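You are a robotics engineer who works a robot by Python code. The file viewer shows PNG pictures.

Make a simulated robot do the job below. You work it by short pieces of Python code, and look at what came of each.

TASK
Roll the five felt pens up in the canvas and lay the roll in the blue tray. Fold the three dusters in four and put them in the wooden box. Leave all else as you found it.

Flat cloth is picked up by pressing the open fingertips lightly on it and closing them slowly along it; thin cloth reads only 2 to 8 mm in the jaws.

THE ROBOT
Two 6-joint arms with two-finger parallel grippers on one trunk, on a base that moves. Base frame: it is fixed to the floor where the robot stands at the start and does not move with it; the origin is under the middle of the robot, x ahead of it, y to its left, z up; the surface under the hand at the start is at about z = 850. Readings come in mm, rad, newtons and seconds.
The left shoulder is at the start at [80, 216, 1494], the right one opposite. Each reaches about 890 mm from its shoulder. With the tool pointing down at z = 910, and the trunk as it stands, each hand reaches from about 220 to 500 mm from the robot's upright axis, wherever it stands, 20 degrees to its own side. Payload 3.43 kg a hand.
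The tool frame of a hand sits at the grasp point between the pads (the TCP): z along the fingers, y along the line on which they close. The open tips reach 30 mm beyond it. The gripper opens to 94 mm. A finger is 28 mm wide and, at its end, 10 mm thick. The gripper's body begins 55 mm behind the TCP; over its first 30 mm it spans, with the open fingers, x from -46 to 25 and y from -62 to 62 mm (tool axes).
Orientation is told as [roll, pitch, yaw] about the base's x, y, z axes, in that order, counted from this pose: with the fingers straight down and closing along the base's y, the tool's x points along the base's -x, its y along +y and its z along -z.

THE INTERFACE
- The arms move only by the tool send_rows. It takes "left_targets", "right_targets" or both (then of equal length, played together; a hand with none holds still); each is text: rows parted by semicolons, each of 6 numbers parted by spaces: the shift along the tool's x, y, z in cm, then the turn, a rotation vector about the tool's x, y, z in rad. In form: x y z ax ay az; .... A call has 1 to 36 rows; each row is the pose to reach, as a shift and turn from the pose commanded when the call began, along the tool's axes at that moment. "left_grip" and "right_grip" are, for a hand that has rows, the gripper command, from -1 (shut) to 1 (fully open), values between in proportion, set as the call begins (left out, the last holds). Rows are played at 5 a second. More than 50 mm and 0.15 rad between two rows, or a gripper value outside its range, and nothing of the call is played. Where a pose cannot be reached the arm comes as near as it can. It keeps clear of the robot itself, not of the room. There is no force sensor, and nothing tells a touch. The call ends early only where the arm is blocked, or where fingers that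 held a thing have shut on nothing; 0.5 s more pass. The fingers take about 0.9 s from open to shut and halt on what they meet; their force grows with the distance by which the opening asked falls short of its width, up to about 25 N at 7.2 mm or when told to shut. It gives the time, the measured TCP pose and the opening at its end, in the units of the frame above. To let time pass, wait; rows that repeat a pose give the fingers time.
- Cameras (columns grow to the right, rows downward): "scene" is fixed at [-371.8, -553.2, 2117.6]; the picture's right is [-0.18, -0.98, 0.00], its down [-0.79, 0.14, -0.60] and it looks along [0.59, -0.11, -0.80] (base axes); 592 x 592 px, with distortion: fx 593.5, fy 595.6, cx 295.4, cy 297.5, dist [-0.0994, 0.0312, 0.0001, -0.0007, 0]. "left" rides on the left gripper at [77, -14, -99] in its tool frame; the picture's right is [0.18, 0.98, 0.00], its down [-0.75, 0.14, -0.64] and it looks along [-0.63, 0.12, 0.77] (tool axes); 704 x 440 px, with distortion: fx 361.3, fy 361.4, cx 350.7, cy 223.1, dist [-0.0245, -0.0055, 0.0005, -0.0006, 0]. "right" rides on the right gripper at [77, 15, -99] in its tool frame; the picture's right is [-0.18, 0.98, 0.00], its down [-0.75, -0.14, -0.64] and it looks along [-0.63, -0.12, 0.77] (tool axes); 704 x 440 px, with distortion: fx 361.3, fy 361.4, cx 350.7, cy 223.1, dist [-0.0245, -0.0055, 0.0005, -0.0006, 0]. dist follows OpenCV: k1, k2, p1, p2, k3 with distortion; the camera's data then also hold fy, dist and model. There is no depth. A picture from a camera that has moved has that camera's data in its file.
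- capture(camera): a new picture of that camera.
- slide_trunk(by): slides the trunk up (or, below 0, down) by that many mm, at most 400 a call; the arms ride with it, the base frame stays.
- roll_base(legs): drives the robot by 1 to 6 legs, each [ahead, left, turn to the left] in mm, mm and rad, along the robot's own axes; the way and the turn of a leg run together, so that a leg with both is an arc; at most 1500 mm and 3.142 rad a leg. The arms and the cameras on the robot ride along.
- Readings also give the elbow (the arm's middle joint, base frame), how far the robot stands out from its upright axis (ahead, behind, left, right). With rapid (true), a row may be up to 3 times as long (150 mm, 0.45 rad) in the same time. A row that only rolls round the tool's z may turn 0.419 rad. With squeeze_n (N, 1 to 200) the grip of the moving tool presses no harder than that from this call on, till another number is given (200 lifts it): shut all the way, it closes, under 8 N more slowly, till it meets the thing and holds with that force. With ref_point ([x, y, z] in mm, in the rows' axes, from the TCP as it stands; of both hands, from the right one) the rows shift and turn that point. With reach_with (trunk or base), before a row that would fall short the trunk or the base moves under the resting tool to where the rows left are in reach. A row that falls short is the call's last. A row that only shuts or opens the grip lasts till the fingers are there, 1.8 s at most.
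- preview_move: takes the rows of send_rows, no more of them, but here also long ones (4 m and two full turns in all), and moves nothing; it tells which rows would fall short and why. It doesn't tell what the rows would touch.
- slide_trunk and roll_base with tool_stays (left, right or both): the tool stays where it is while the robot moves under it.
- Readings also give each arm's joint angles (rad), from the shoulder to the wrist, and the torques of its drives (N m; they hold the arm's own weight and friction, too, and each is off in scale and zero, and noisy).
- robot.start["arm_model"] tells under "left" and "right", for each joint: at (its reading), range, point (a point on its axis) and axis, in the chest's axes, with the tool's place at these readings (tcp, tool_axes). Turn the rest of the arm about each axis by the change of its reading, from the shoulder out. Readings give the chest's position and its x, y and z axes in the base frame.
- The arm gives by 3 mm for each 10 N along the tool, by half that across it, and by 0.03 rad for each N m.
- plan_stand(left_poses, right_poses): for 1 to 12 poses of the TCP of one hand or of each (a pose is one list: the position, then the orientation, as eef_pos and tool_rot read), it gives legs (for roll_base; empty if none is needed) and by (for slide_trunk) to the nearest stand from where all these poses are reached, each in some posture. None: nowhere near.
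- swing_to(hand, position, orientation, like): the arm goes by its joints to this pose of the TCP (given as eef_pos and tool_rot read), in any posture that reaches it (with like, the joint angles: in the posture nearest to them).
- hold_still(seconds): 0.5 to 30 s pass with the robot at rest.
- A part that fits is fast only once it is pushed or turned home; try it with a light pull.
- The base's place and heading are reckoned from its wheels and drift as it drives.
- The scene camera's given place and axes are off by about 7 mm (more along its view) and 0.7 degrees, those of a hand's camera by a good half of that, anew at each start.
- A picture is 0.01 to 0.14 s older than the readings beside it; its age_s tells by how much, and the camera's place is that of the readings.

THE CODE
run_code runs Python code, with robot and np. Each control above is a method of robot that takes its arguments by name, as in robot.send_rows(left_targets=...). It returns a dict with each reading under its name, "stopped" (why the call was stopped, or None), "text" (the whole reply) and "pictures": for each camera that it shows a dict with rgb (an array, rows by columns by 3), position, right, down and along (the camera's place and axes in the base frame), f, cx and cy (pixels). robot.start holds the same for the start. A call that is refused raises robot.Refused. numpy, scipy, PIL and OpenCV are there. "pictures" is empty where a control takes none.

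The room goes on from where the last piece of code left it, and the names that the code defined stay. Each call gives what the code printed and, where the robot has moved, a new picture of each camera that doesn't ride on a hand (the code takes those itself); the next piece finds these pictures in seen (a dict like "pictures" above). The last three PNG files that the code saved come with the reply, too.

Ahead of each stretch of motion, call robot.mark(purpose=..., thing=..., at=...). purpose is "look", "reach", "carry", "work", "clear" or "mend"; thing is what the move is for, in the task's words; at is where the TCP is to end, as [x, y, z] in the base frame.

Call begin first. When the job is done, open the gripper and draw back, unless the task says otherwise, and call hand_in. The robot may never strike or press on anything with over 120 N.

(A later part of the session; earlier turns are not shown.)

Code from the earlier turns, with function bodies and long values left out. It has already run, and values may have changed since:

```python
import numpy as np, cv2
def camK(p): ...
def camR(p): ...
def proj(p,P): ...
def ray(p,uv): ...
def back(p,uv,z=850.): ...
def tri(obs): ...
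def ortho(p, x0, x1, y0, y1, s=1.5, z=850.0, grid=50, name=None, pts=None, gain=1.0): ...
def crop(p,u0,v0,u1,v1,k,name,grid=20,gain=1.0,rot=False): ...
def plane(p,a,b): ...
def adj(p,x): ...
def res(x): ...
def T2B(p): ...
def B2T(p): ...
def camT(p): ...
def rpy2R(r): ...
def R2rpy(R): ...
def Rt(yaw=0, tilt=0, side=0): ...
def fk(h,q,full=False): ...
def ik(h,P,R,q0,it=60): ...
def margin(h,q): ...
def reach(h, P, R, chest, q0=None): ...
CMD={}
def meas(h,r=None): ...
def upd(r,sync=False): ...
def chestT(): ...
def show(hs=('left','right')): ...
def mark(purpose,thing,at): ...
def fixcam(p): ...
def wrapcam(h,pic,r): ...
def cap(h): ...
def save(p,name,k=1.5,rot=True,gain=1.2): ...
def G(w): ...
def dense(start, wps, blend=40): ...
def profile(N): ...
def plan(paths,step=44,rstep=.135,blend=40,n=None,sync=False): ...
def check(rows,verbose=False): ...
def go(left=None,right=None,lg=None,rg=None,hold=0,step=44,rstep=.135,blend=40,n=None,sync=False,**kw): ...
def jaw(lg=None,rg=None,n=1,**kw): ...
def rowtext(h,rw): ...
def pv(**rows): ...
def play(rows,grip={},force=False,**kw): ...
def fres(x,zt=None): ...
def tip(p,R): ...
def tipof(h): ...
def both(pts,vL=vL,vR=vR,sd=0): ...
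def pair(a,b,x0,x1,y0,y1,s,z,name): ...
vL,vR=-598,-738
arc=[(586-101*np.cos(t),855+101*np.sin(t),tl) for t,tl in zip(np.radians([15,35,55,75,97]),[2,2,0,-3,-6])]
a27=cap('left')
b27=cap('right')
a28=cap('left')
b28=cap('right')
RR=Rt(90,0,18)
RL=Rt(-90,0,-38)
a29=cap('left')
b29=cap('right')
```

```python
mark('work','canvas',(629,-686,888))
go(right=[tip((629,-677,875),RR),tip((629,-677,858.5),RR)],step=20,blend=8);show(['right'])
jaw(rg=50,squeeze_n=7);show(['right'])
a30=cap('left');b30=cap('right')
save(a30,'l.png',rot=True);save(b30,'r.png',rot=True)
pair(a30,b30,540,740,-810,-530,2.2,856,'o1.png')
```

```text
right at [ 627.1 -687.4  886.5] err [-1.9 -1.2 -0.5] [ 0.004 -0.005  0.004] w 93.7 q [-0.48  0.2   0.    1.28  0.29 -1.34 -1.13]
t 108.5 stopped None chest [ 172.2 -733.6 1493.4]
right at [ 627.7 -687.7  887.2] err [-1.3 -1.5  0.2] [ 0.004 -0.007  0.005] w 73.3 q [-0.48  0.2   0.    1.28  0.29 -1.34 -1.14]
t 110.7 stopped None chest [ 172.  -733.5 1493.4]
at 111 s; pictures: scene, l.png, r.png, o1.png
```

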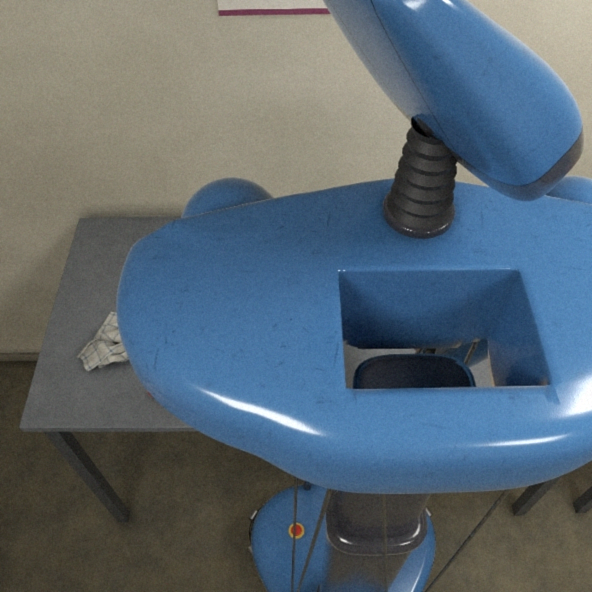

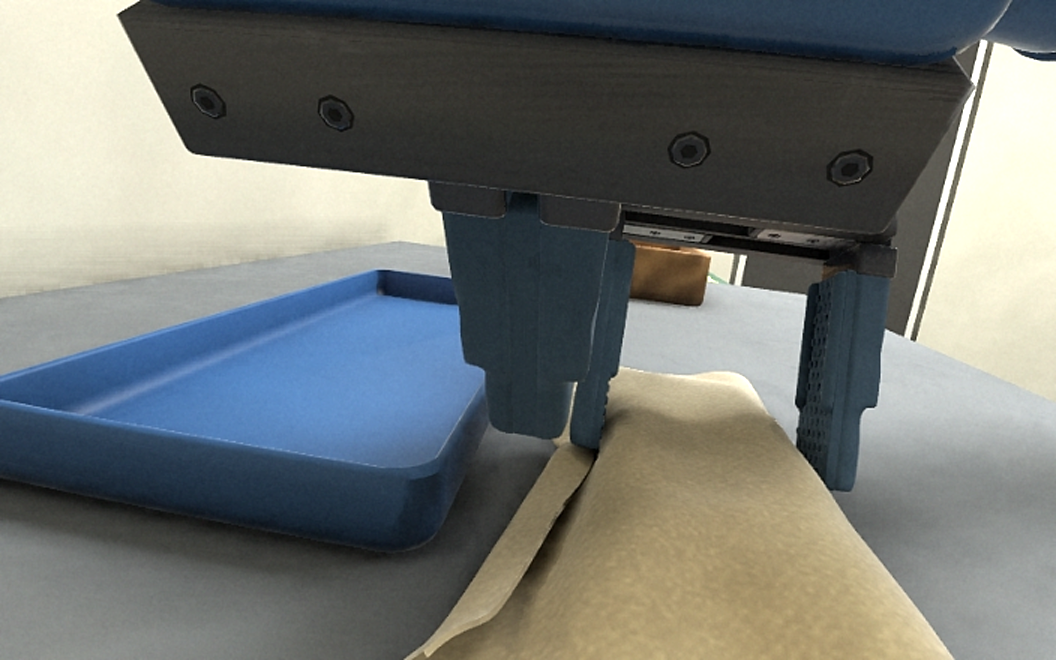

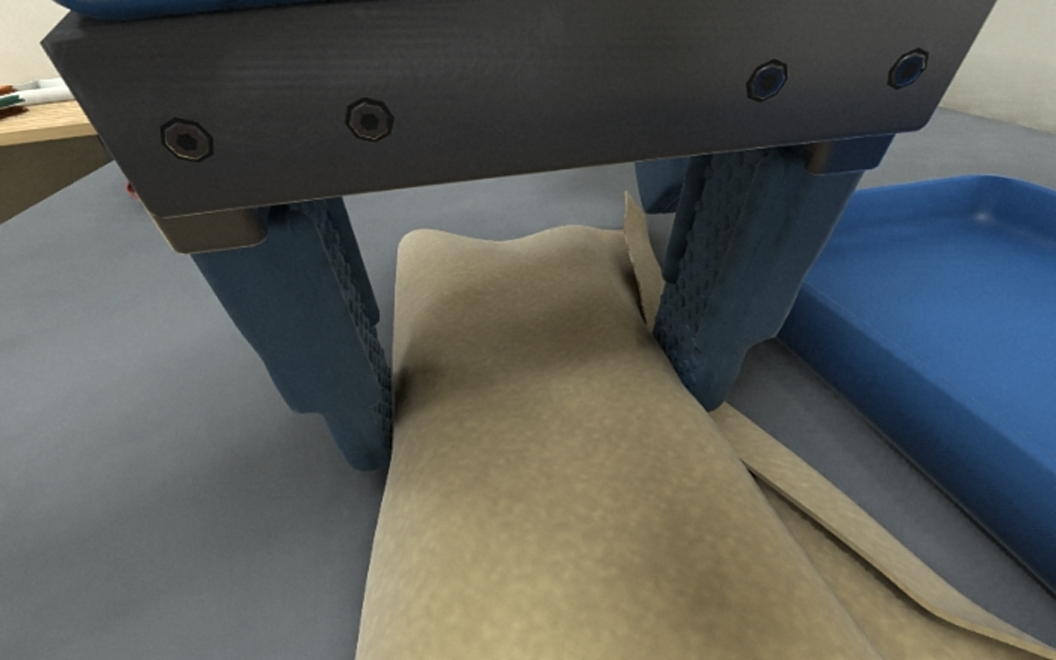

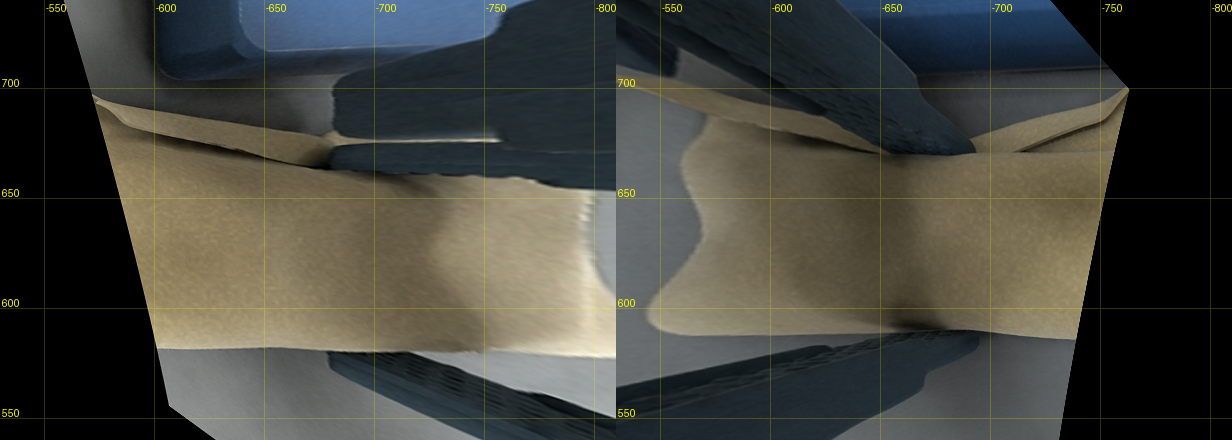

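```python
jaw(rg=51,squeeze_n=16);show(['right'])
a31=cap('left');b31=cap('right')
save(a31,'l.png',rot=True);save(b31,'r.png',rot=True)
pair(a31,b31,540,740,-810,-530,2.2,856,'o1.png')
```

```text
NOTE ['stopped in row 1 (right hand): the held thing left the tool; the commanded pose is now the measured one']
Traceback (most recent call last):
  File "code42", line 2, in <module>
    jaw(rg=51,squeeze_n=16);show(['right'])
    ~~~^^^^^^^^^^^^^^^^^^^^
RuntimeError: ended early: stopped in row 1 (right hand): the held thing left the tool; the commanded pose is now the measured one
at 113 s; pictures: scene
```

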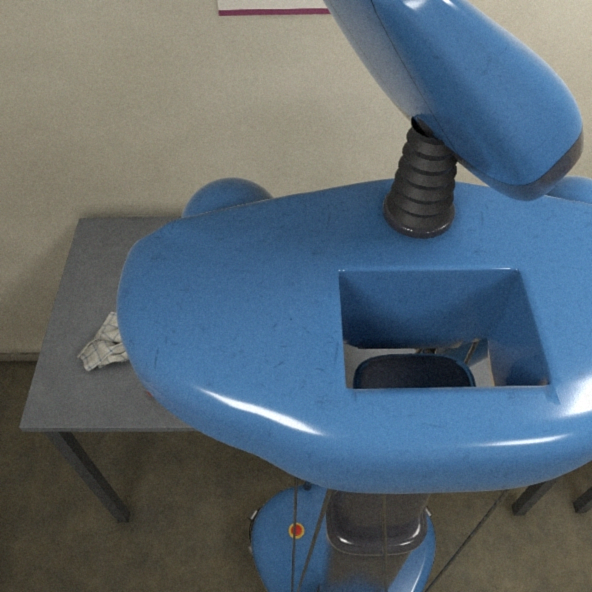

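```python
show(['right'])
a31=cap('left');b31=cap('right')
save(a31,'l.png',rot=True);save(b31,'r.png',rot=True)
pair(a31,b31,540,740,-810,-530,2.2,856,'o1.png')
```

```text
right at [ 627.6 -687.8  886.5] err [0. 0. 0.] [0. 0. 0.] w 50.2 q [-0.48  0.21  0.    1.28  0.29 -1.34 -1.14]
t 112.4 stopped stopped in row 1 (right hand): the held thing left the tool; the commanded pose is now the measured one chest [ 172.2 -733.5 1493.4]
at 113 s; pictures: l.png, r.png, o1.png
```

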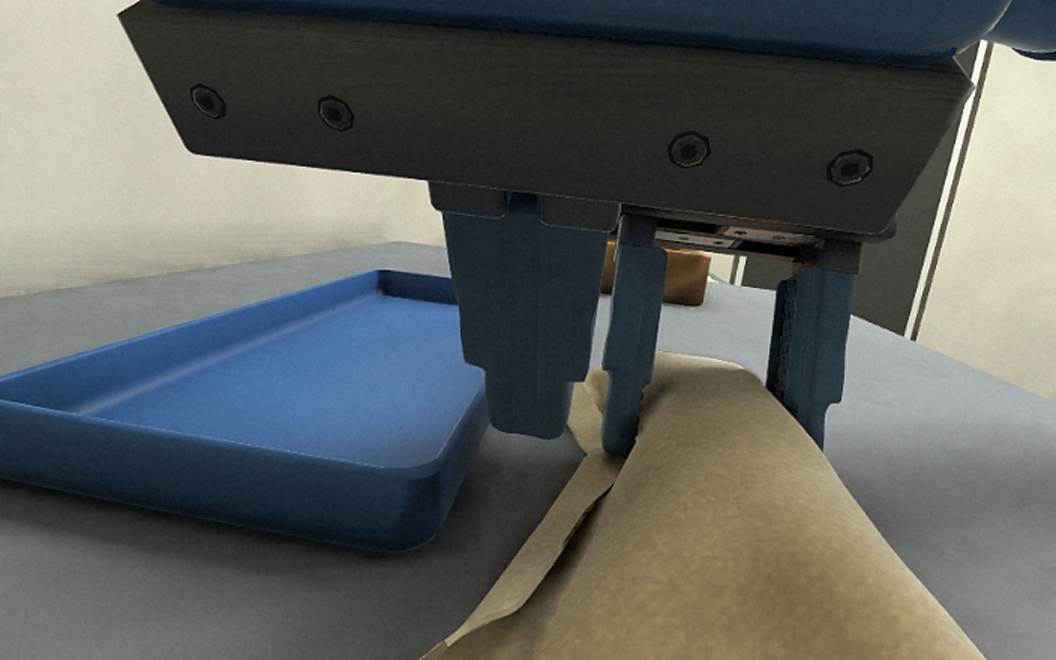

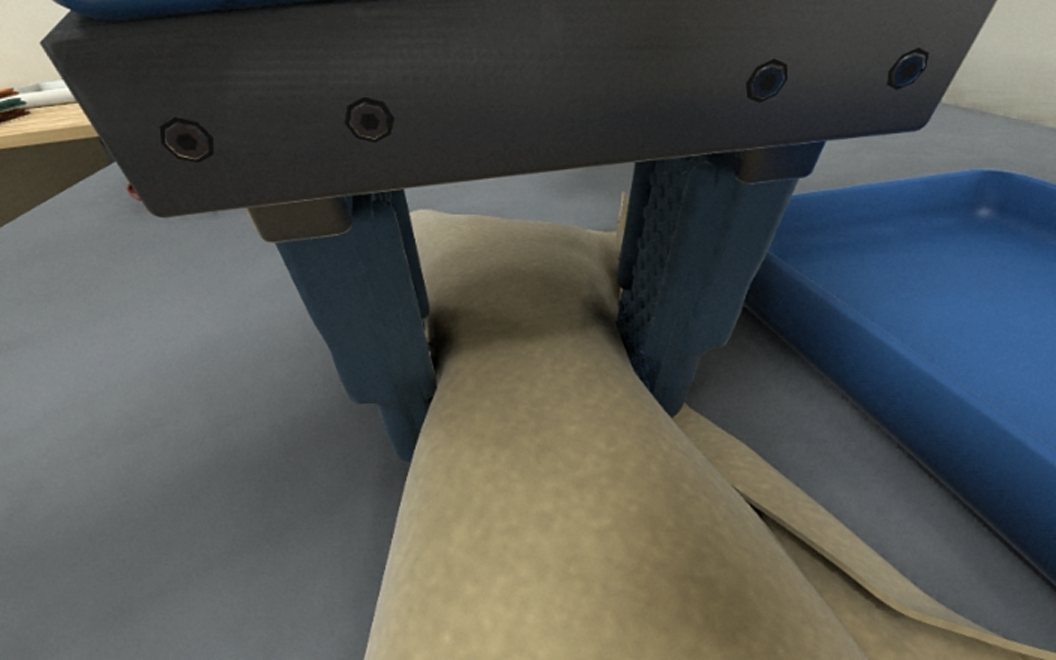

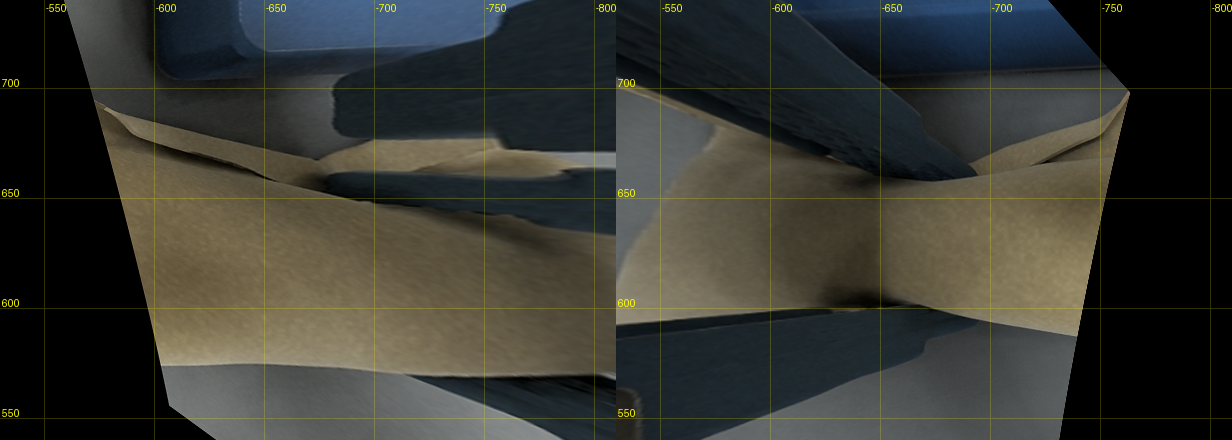

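```python
mark('work','canvas',(675,-634,884))
go(left=[tip((677,-649,876),RL),tip((675,-652,860),RL)],right=[(CMD['right'][0]+[0,0,1.5],None)],step=15,blend=8,rg=54);show()
a32=cap('left');save(a32,'l0.png',rot=True,k=1.2)
go(right=[(CMD['right'][0]+[-30,4,0],None)],step=7);show()
a33=cap('left');b33=cap('right')
save(a33,'l.png',rot=True);save(b33,'r.png',rot=True)
```

```text
left at [ 674.8 -634.   884.4] err [-0.2 -0.5  0.8] [ 0.002 -0.    -0.   ] w 0.0 q [ 0.02  0.24  0.    1.12  0.67 -1.42 -1.72]
right at [ 627.9 -687.7  888. ] err [0.3 0.2 0. ] [ 0.  0. -0.] w 54.1 q [-0.48  0.21  0.    1.28  0.29 -1.35 -1.14]
t 114.2 stopped None chest [ 172.1 -733.5 1493.4]
left at [ 674.9 -634.1  884.1] err [-0.1 -0.6  0.5] [ 0.002 -0.    -0.   ] w 0.0 q [ 0.02  0.24  0.    1.12  0.67 -1.42 -1.72]
right at [ 597.9 -683.6  887.7] err [ 0.3  0.2 -0.3] [ 0.    -0.002 -0.001] w 54.1 q [-0.52  0.13  0.    1.38  0.28 -1.35 -1.09]
t 115.7 stopped None chest [ 172.  -733.7 1493.4]
at 116 s; pictures: scene, l0.png, l.png, r.png
```

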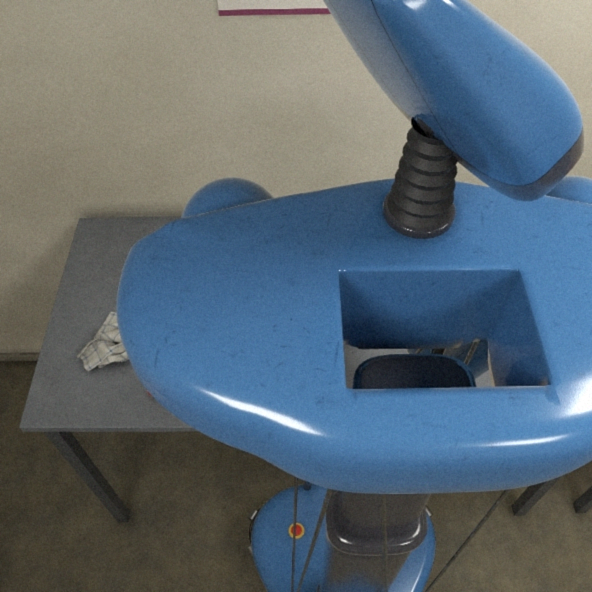

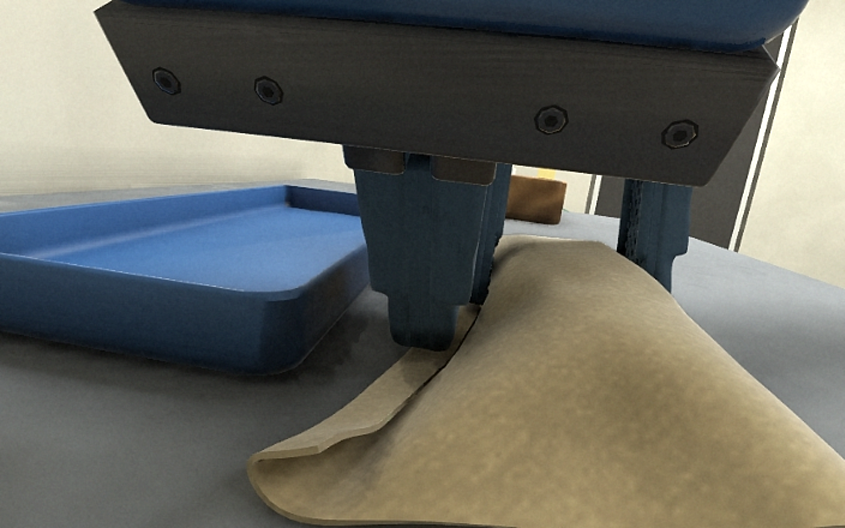

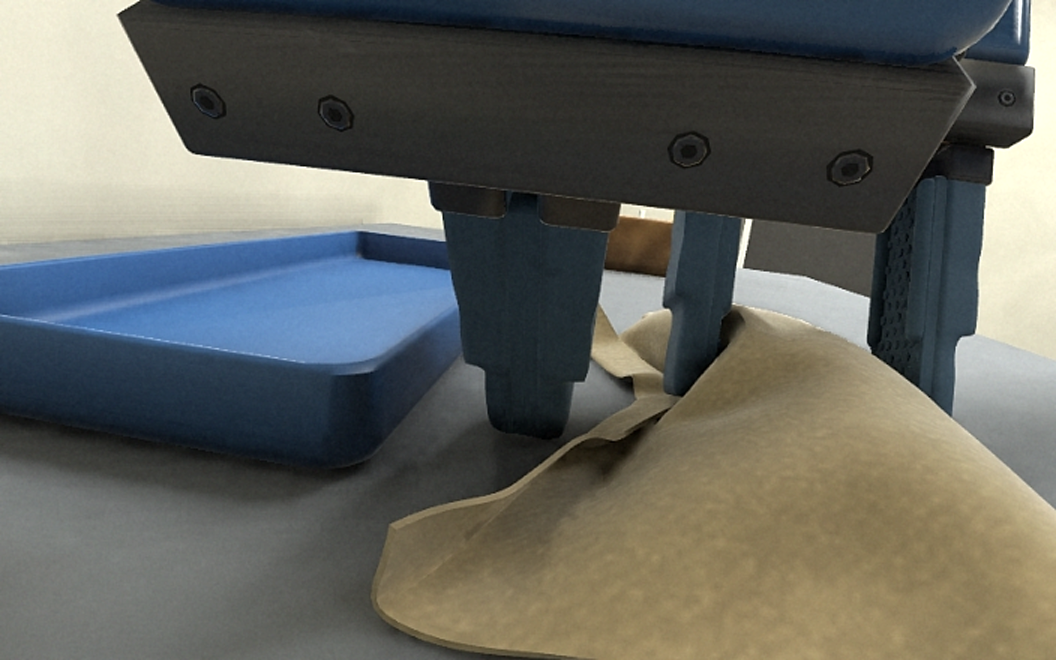

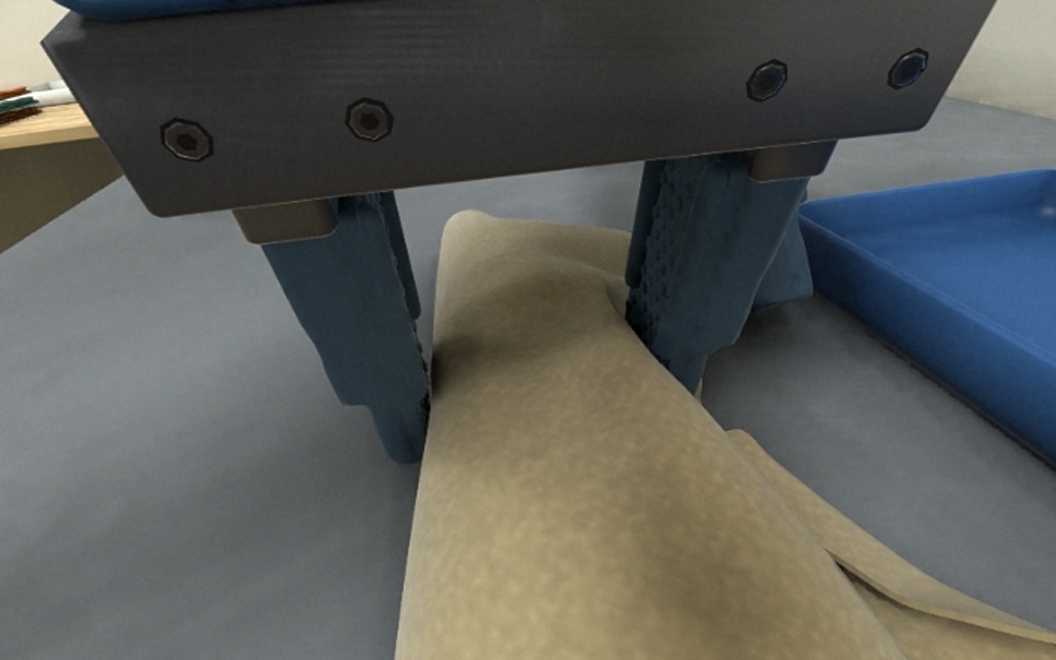

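```python
mark('mend','canvas',(648,-620,915))
go(left=[tip((675,-648,880),RL),tip((650,-640,892),Rt(-90,0,-32))],step=25,blend=12);show(['left'])
a34=cap('left');b34=cap('right')
save(a34,'l.png',rot=True)
pair(a34,b34,540,720,-810,-530,2.2,854,'o1.png')
```

```text
left at [ 650.2 -624.1  918.2] err [ 0.2 -0.   0.8] [-0.003 -0.002  0.001] w 0.0 q [ 0.    0.12  0.    1.42  0.56 -1.55 -1.59]
t 116.9 stopped None chest [ 172.6 -733.4 1493.4]
at 117 s; pictures: scene, l.png, o1.png
```

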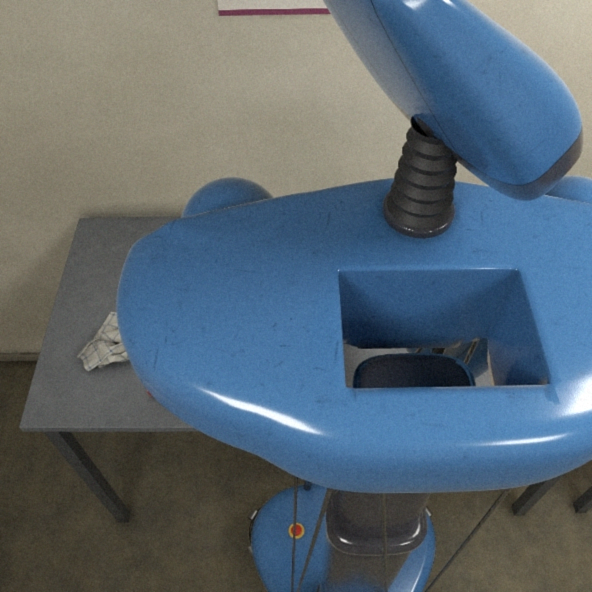

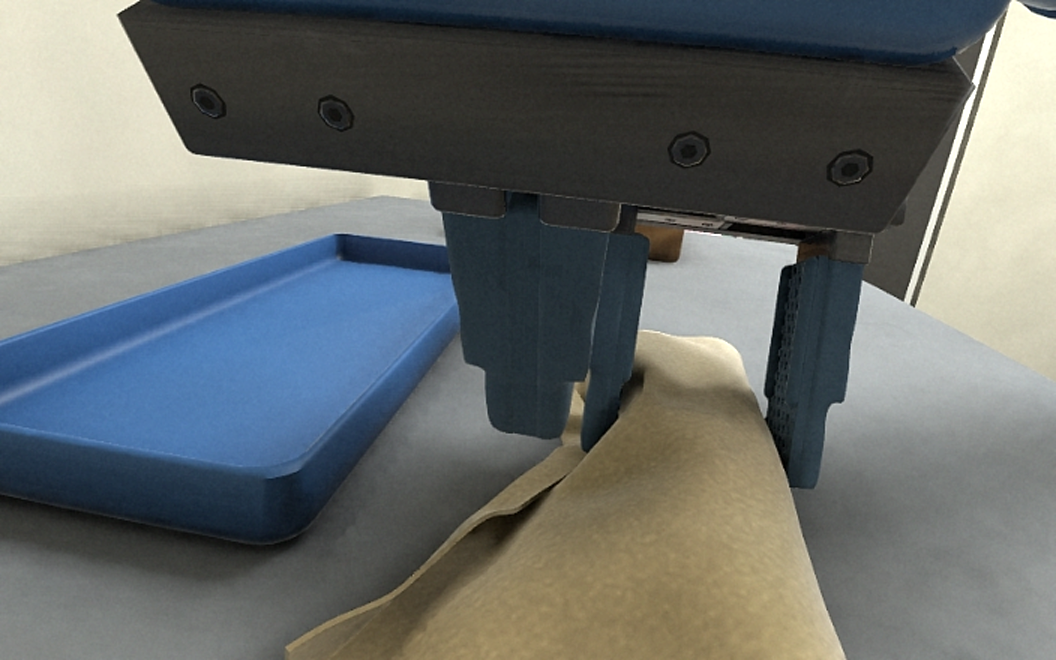

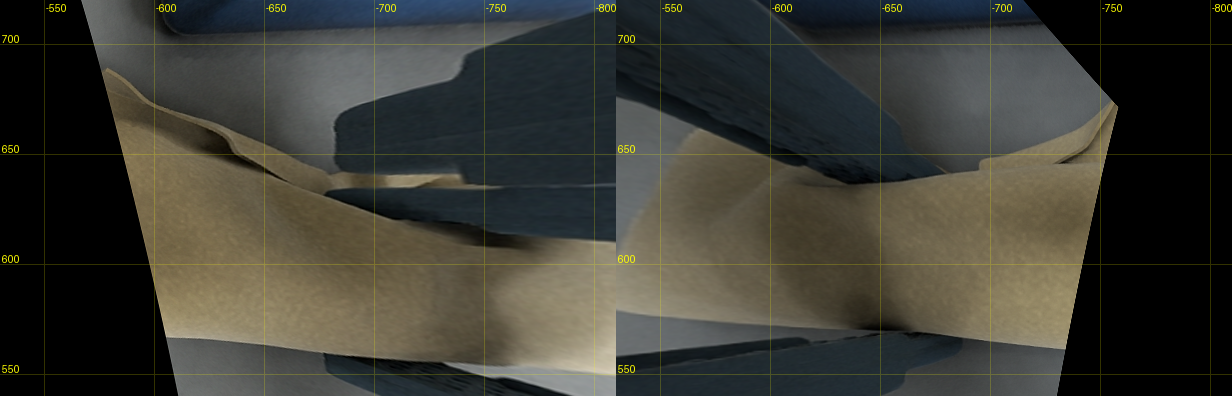

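```python
go(left=[tip((652,-647,875),RL),tip((651,-648,856),RL)],step=15,blend=8);show(['left'])
mark('work','canvas',(572,-680,888))
go(right=[(CMD['right'][0]+[-26,5,0],None)],step=6);show()
a35=cap('left');b35=cap('right')
save(a35,'l.png',rot=True);save(b35,'r.png',rot=True)
```

```text
left at [ 651.9 -629.5  884. ] err [0.9 0.  4.4] [ 0.002 -0.006  0.001] w 0.0 q [ 0.03  0.17  0.    1.21  0.67 -1.44 -1.72]
t 117.9 stopped None chest [ 170.1 -733.8 1493.6]
left at [ 651.5 -629.9  884. ] err [ 0.5 -0.4  4.4] [ 0.    -0.003  0.   ] w 0.0 q [ 0.03  0.17  0.    1.21  0.67 -1.44 -1.72]
right at [ 571.8 -678.7  888.4] err [0.2 0.2 0.4] [ 0.003 -0.009 -0.003] w 54.3 q [-0.57  0.07  0.    1.45  0.27 -1.35 -1.03]
t 119.6 stopped None chest [ 171.  -733.7 1493.4]
at 120 s; pictures: scene, l.png, r.png
```

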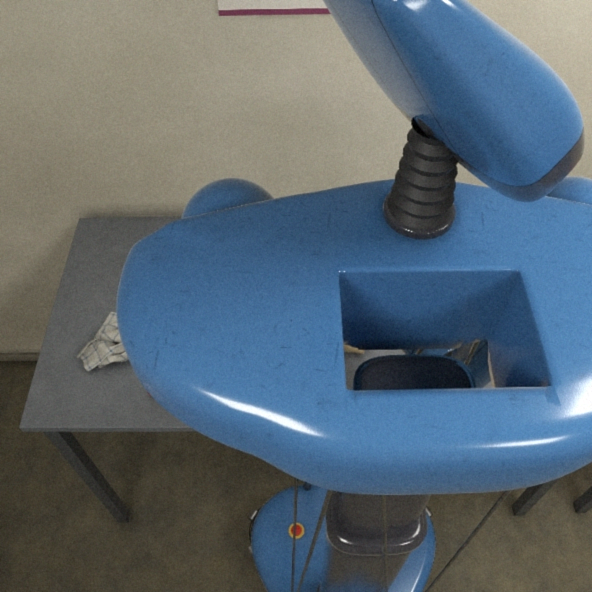

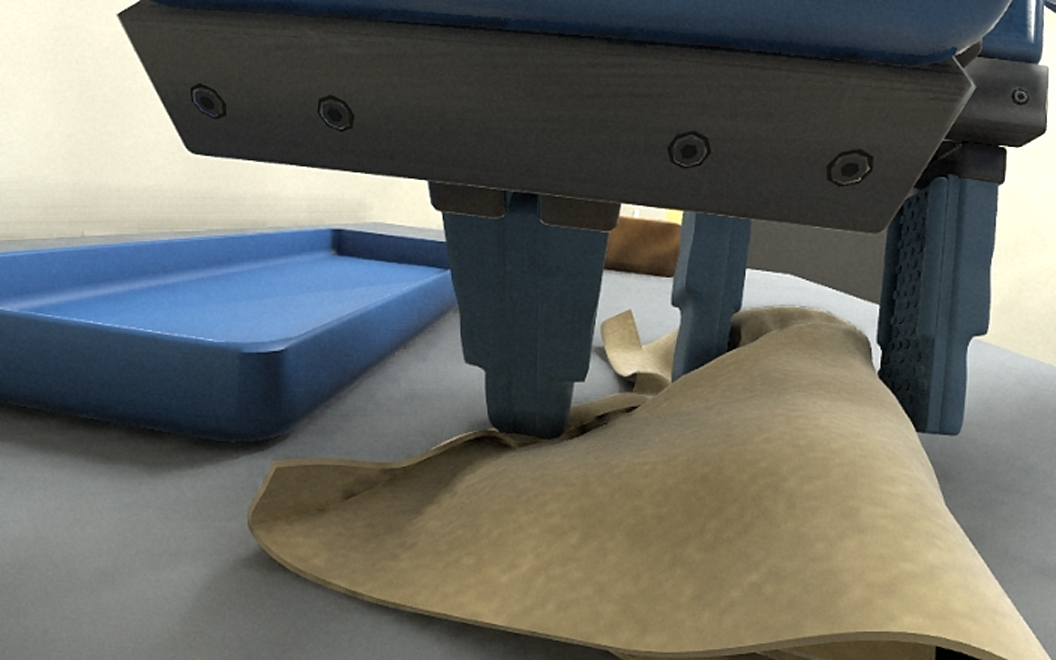

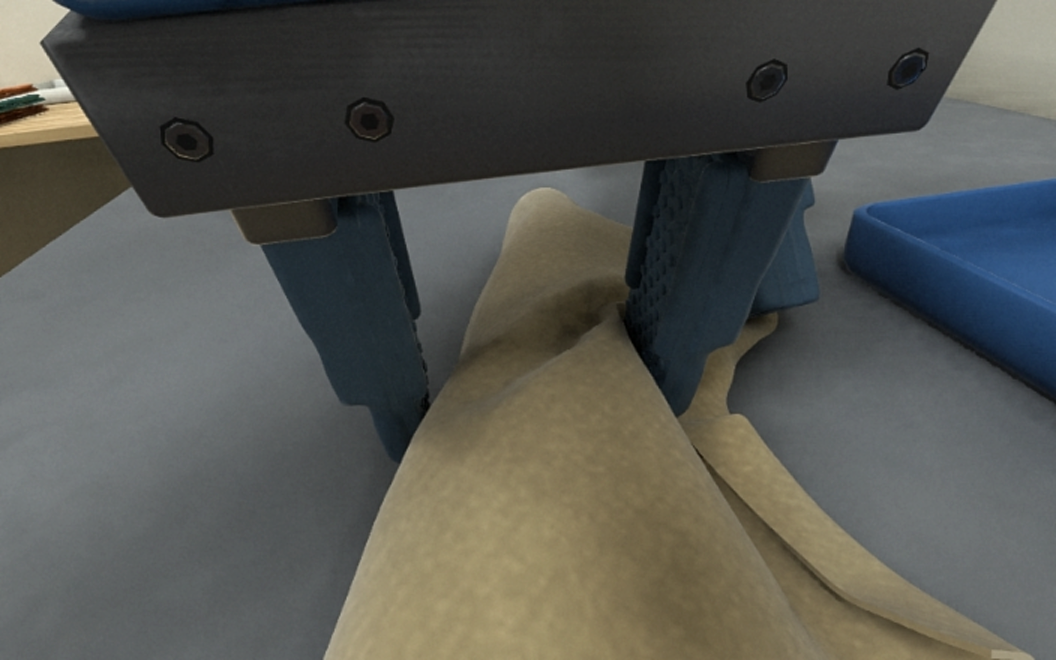

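```python
mark('clear','canvas',(600,-530,975))
go(left=[tip((651,-640,885),RL),((600,-530,975),Rt(-90,0,-8))],lg=94,blend=25);show(['left'])
a36=cap('left');b36=cap('right')
save(a36,'l.png',rot=True)
pair(a36,b36,500,720,-810,-530,2.2,865,'o1.png')
```

```text
left at [ 599.6 -530.4  975.8] err [-0.4 -0.4  0.8] [-0.001 -0.002 -0.003] w 94.0 q [ 0.04 -0.01  0.    1.85  0.15 -1.84 -1.58]
t 121.3 stopped None chest [ 172.2 -733.6 1493.4]
at 121 s; pictures: scene, l.png, o1.png
```

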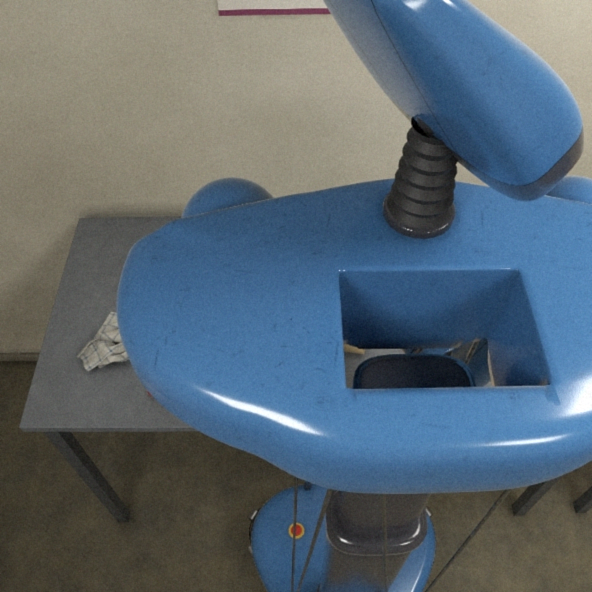

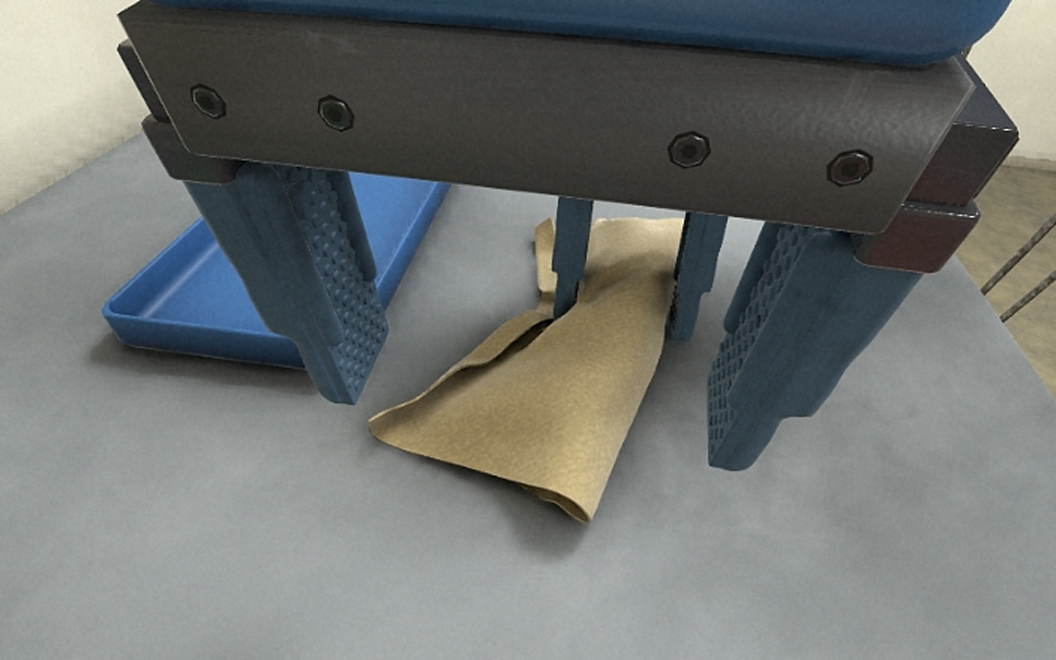

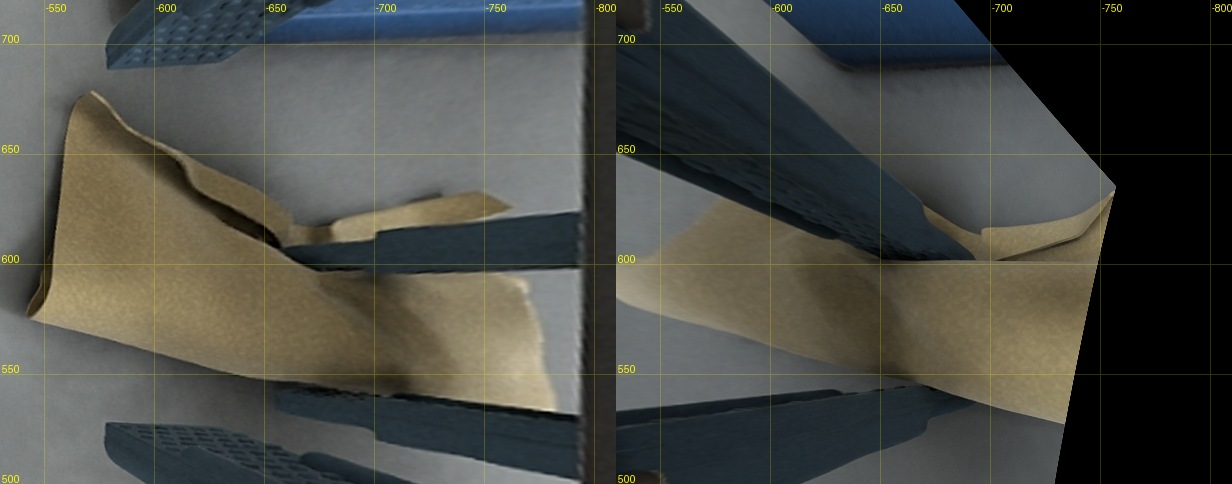

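```python
mark('clear','canvas',(575,-720,945))
go(right=[(CMD['right'][0]+[0,-5,18],None),((578,-715,950),Rt(80,0,5))],rg=72,step=16,blend=12);show(['right'])
a37=cap('left');b37=cap('right')
save(a37,'l.png',rot=True);save(b37,'r.png',rot=True)
pair(a37,b37,490,720,-810,-520,2.2,862,'o1.png')
```

```text
right at [ 578.4 -714.9  950.6] err [0.4 0.1 0.6] [-0.    -0.001 -0.003] w 71.6 q [-0.58  0.1   0.    1.65  0.07 -1.7  -0.8 ]
t 122.9 stopped None chest [ 172.1 -733.5 1493.4]
at 123 s; pictures: scene, l.png, r.png, o1.png
```

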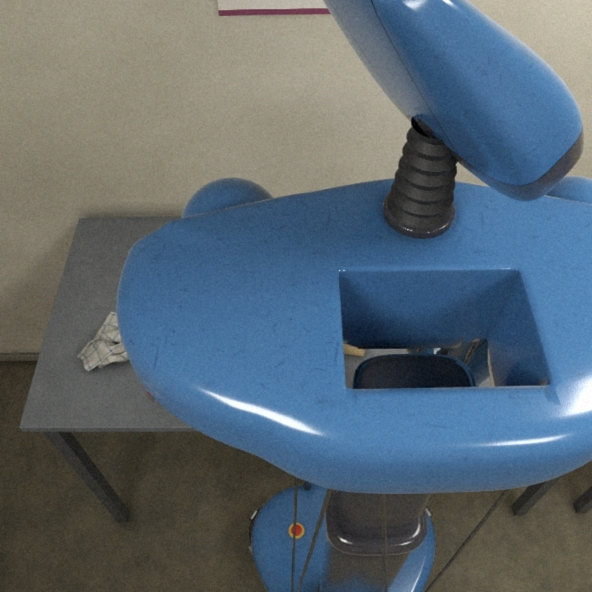

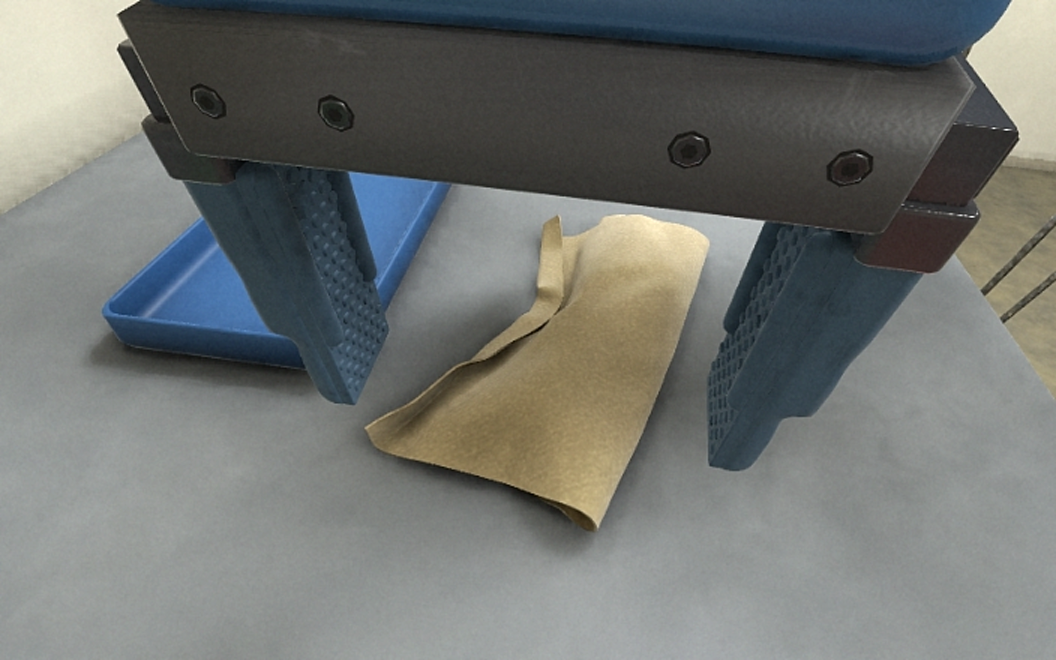

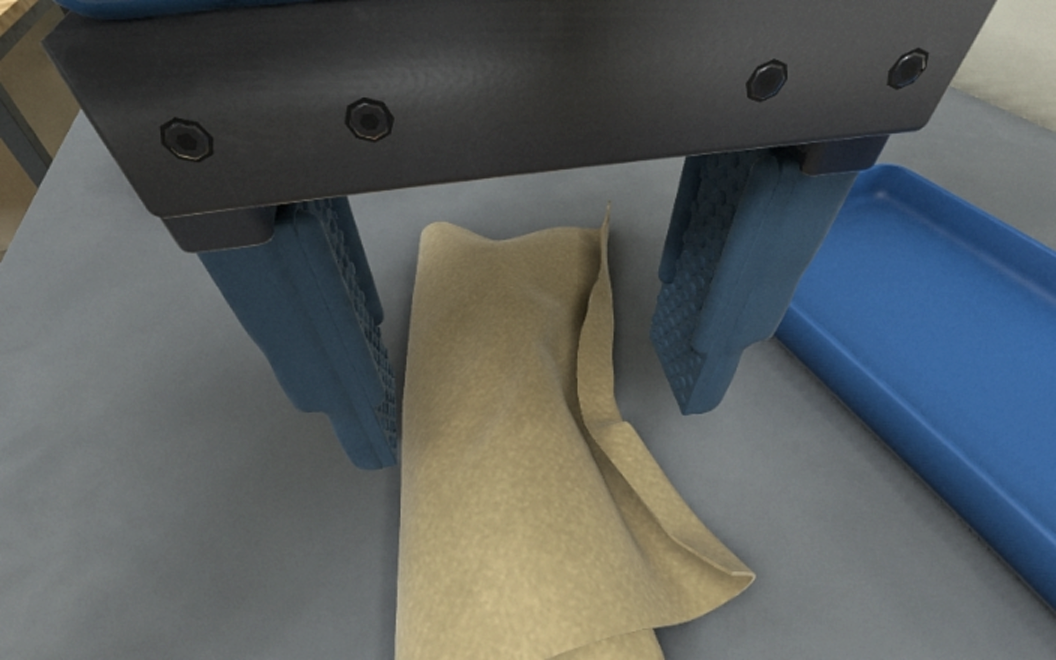

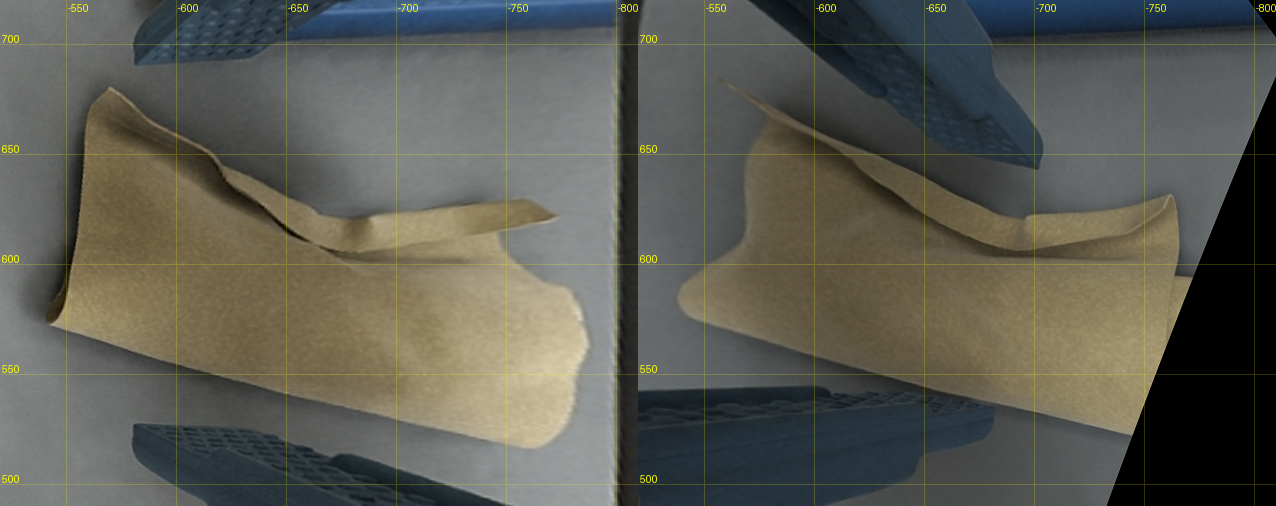

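```python
mark('reach','roll',(575,-664,885))
RG=Rt(76)
go(right=[((575,-666,925),RG),((575,-664,884.5),RG)],rg=82,step=25,blend=20);show(['right'])
try: jaw(rg=30,squeeze_n=7)
except RuntimeError as e: print(e)
show(['right'])
a38=cap('left');b38=cap('right')
crop(a38,230,80,490,320,3.3,'l.png',grid=0,gain=1.2);save(b38,'r.png',rot=True)
```

```text
right at [ 574.9 -664.2  884.9] err [-0.1 -0.2  0.4] [ 0.003 -0.003  0.004] w 81.5 q [-0.72  0.22  0.    1.29  0.   -1.5  -0.61]
t 125.0 stopped None chest [ 172.1 -733.4 1493.4]
right at [ 575.7 -664.6  884.8] err [ 0.7 -0.6  0.3] [ 0.003 -0.005  0.004] w 59.1 q [-0.72  0.22  0.    1.29  0.   -1.5  -0.61]
t 127.4 stopped None chest [ 171.9 -733.6 1493.4]
at 127 s; pictures: scene, l.png, r.png
```

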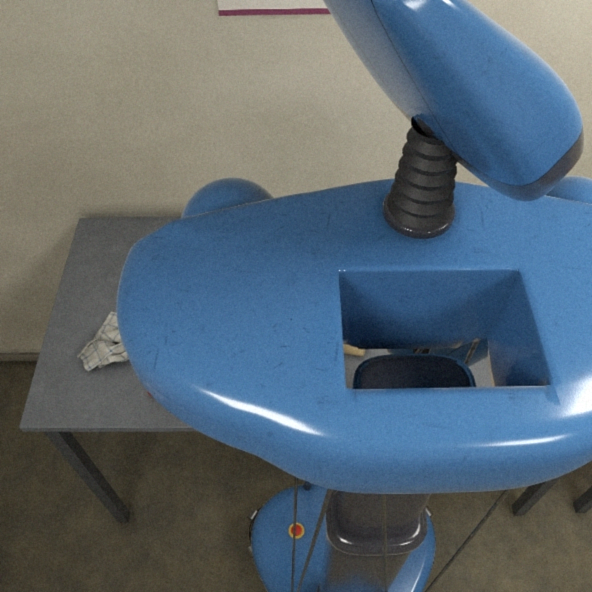

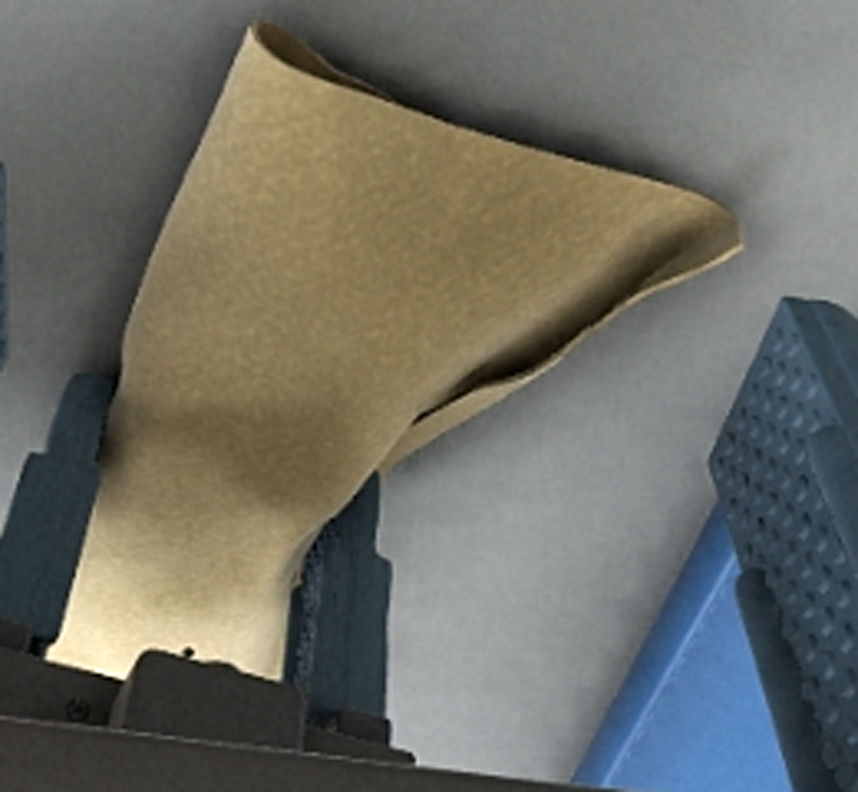

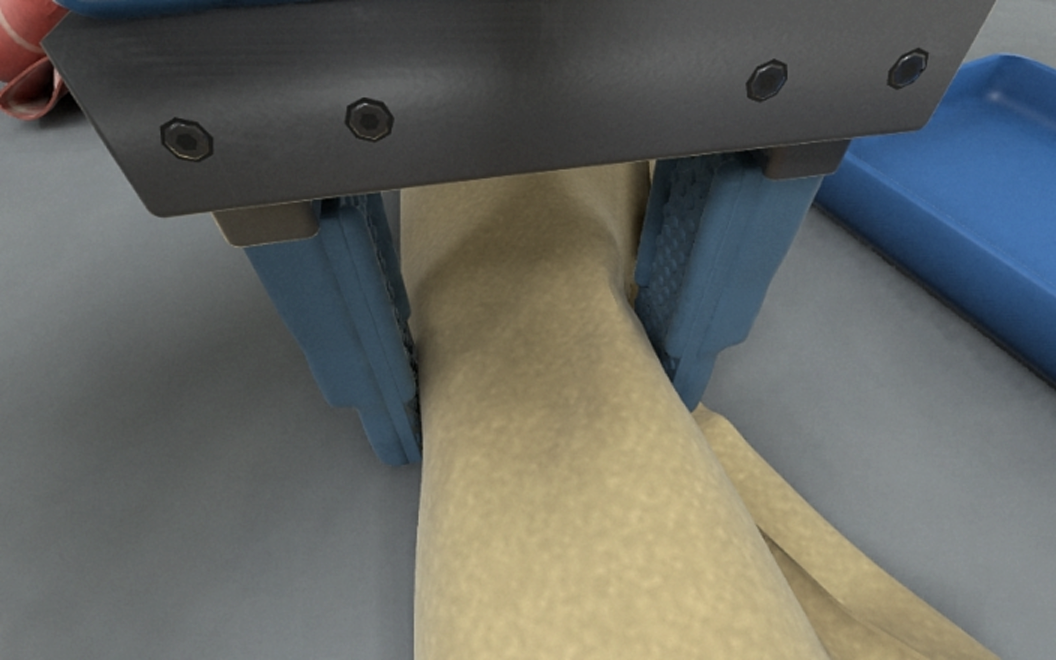

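```python
try: jaw(rg=26,squeeze_n=15)
except RuntimeError as e: print(e)
show(['right'])
a39=cap('left');b39=cap('right')
crop(a39,230,80,490,320,3.3,'l.png',grid=0,gain=1.2);save(b39,'r.png',rot=True)
```

```text
right at [ 575.3 -664.5  884.5] err [ 0.3 -0.5  0. ] [ 0.003 -0.003  0.004] w 41.2 q [-0.72  0.22  0.    1.29  0.   -1.5  -0.61]
t 128.1 stopped None chest [ 172.2 -733.5 1493.4]
at 129 s; pictures: scene, l.png, r.png
```

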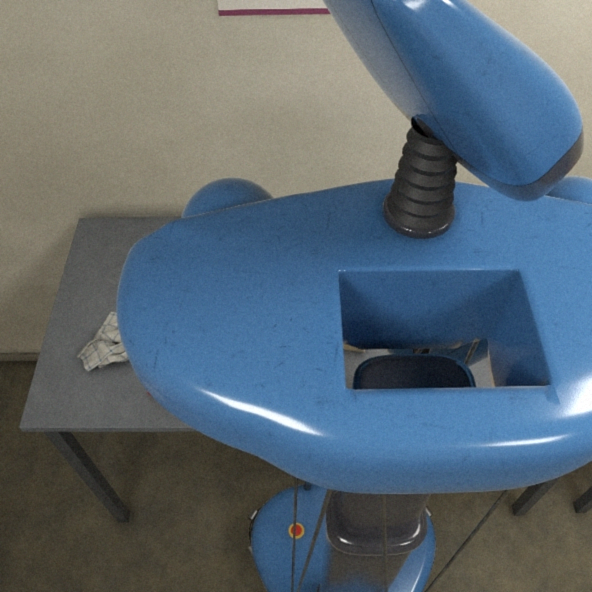

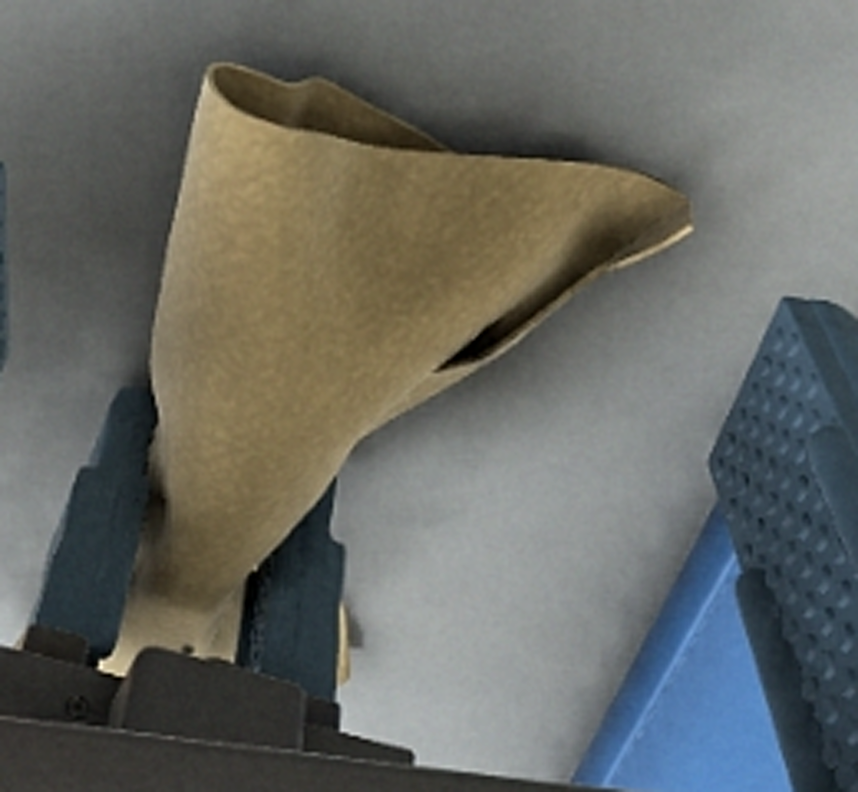

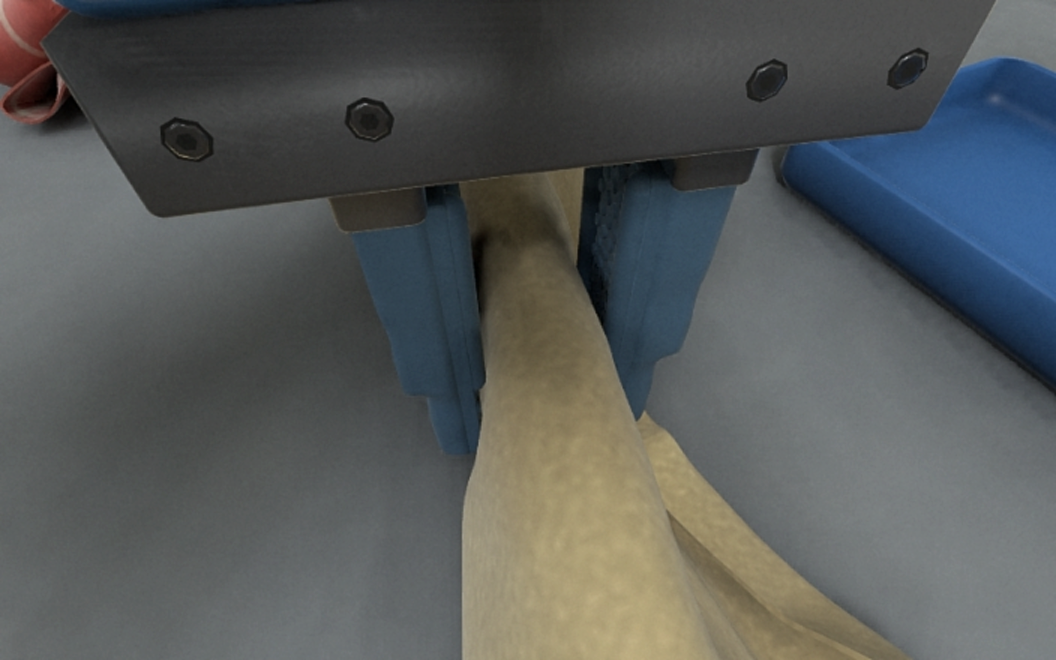

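```python
mark('carry','roll',(640,-700,945))
try: go(right=[((578,-665,910),RG),((625,-690,945),Rt(86,8))],rg=15,squeeze_n=9,step=14,blend=20)
except RuntimeError as e: print(e)
show(['right'])
a40=cap('left');b40=cap('right')
save(a40,'l.png',rot=True);save(b40,'r.png',rot=True)
```

```text
right at [ 625.9 -690.8  945.3] err [ 0.9 -0.8  0.3] [ 0.002 -0.001 -0.003] w 23.6 q [-0.64  0.21  0.    1.49 -0.08 -1.58 -0.86]
t 131.3 stopped None chest [ 172.3 -733.5 1493.4]
at 131 s; pictures: scene, l.png, r.png
```

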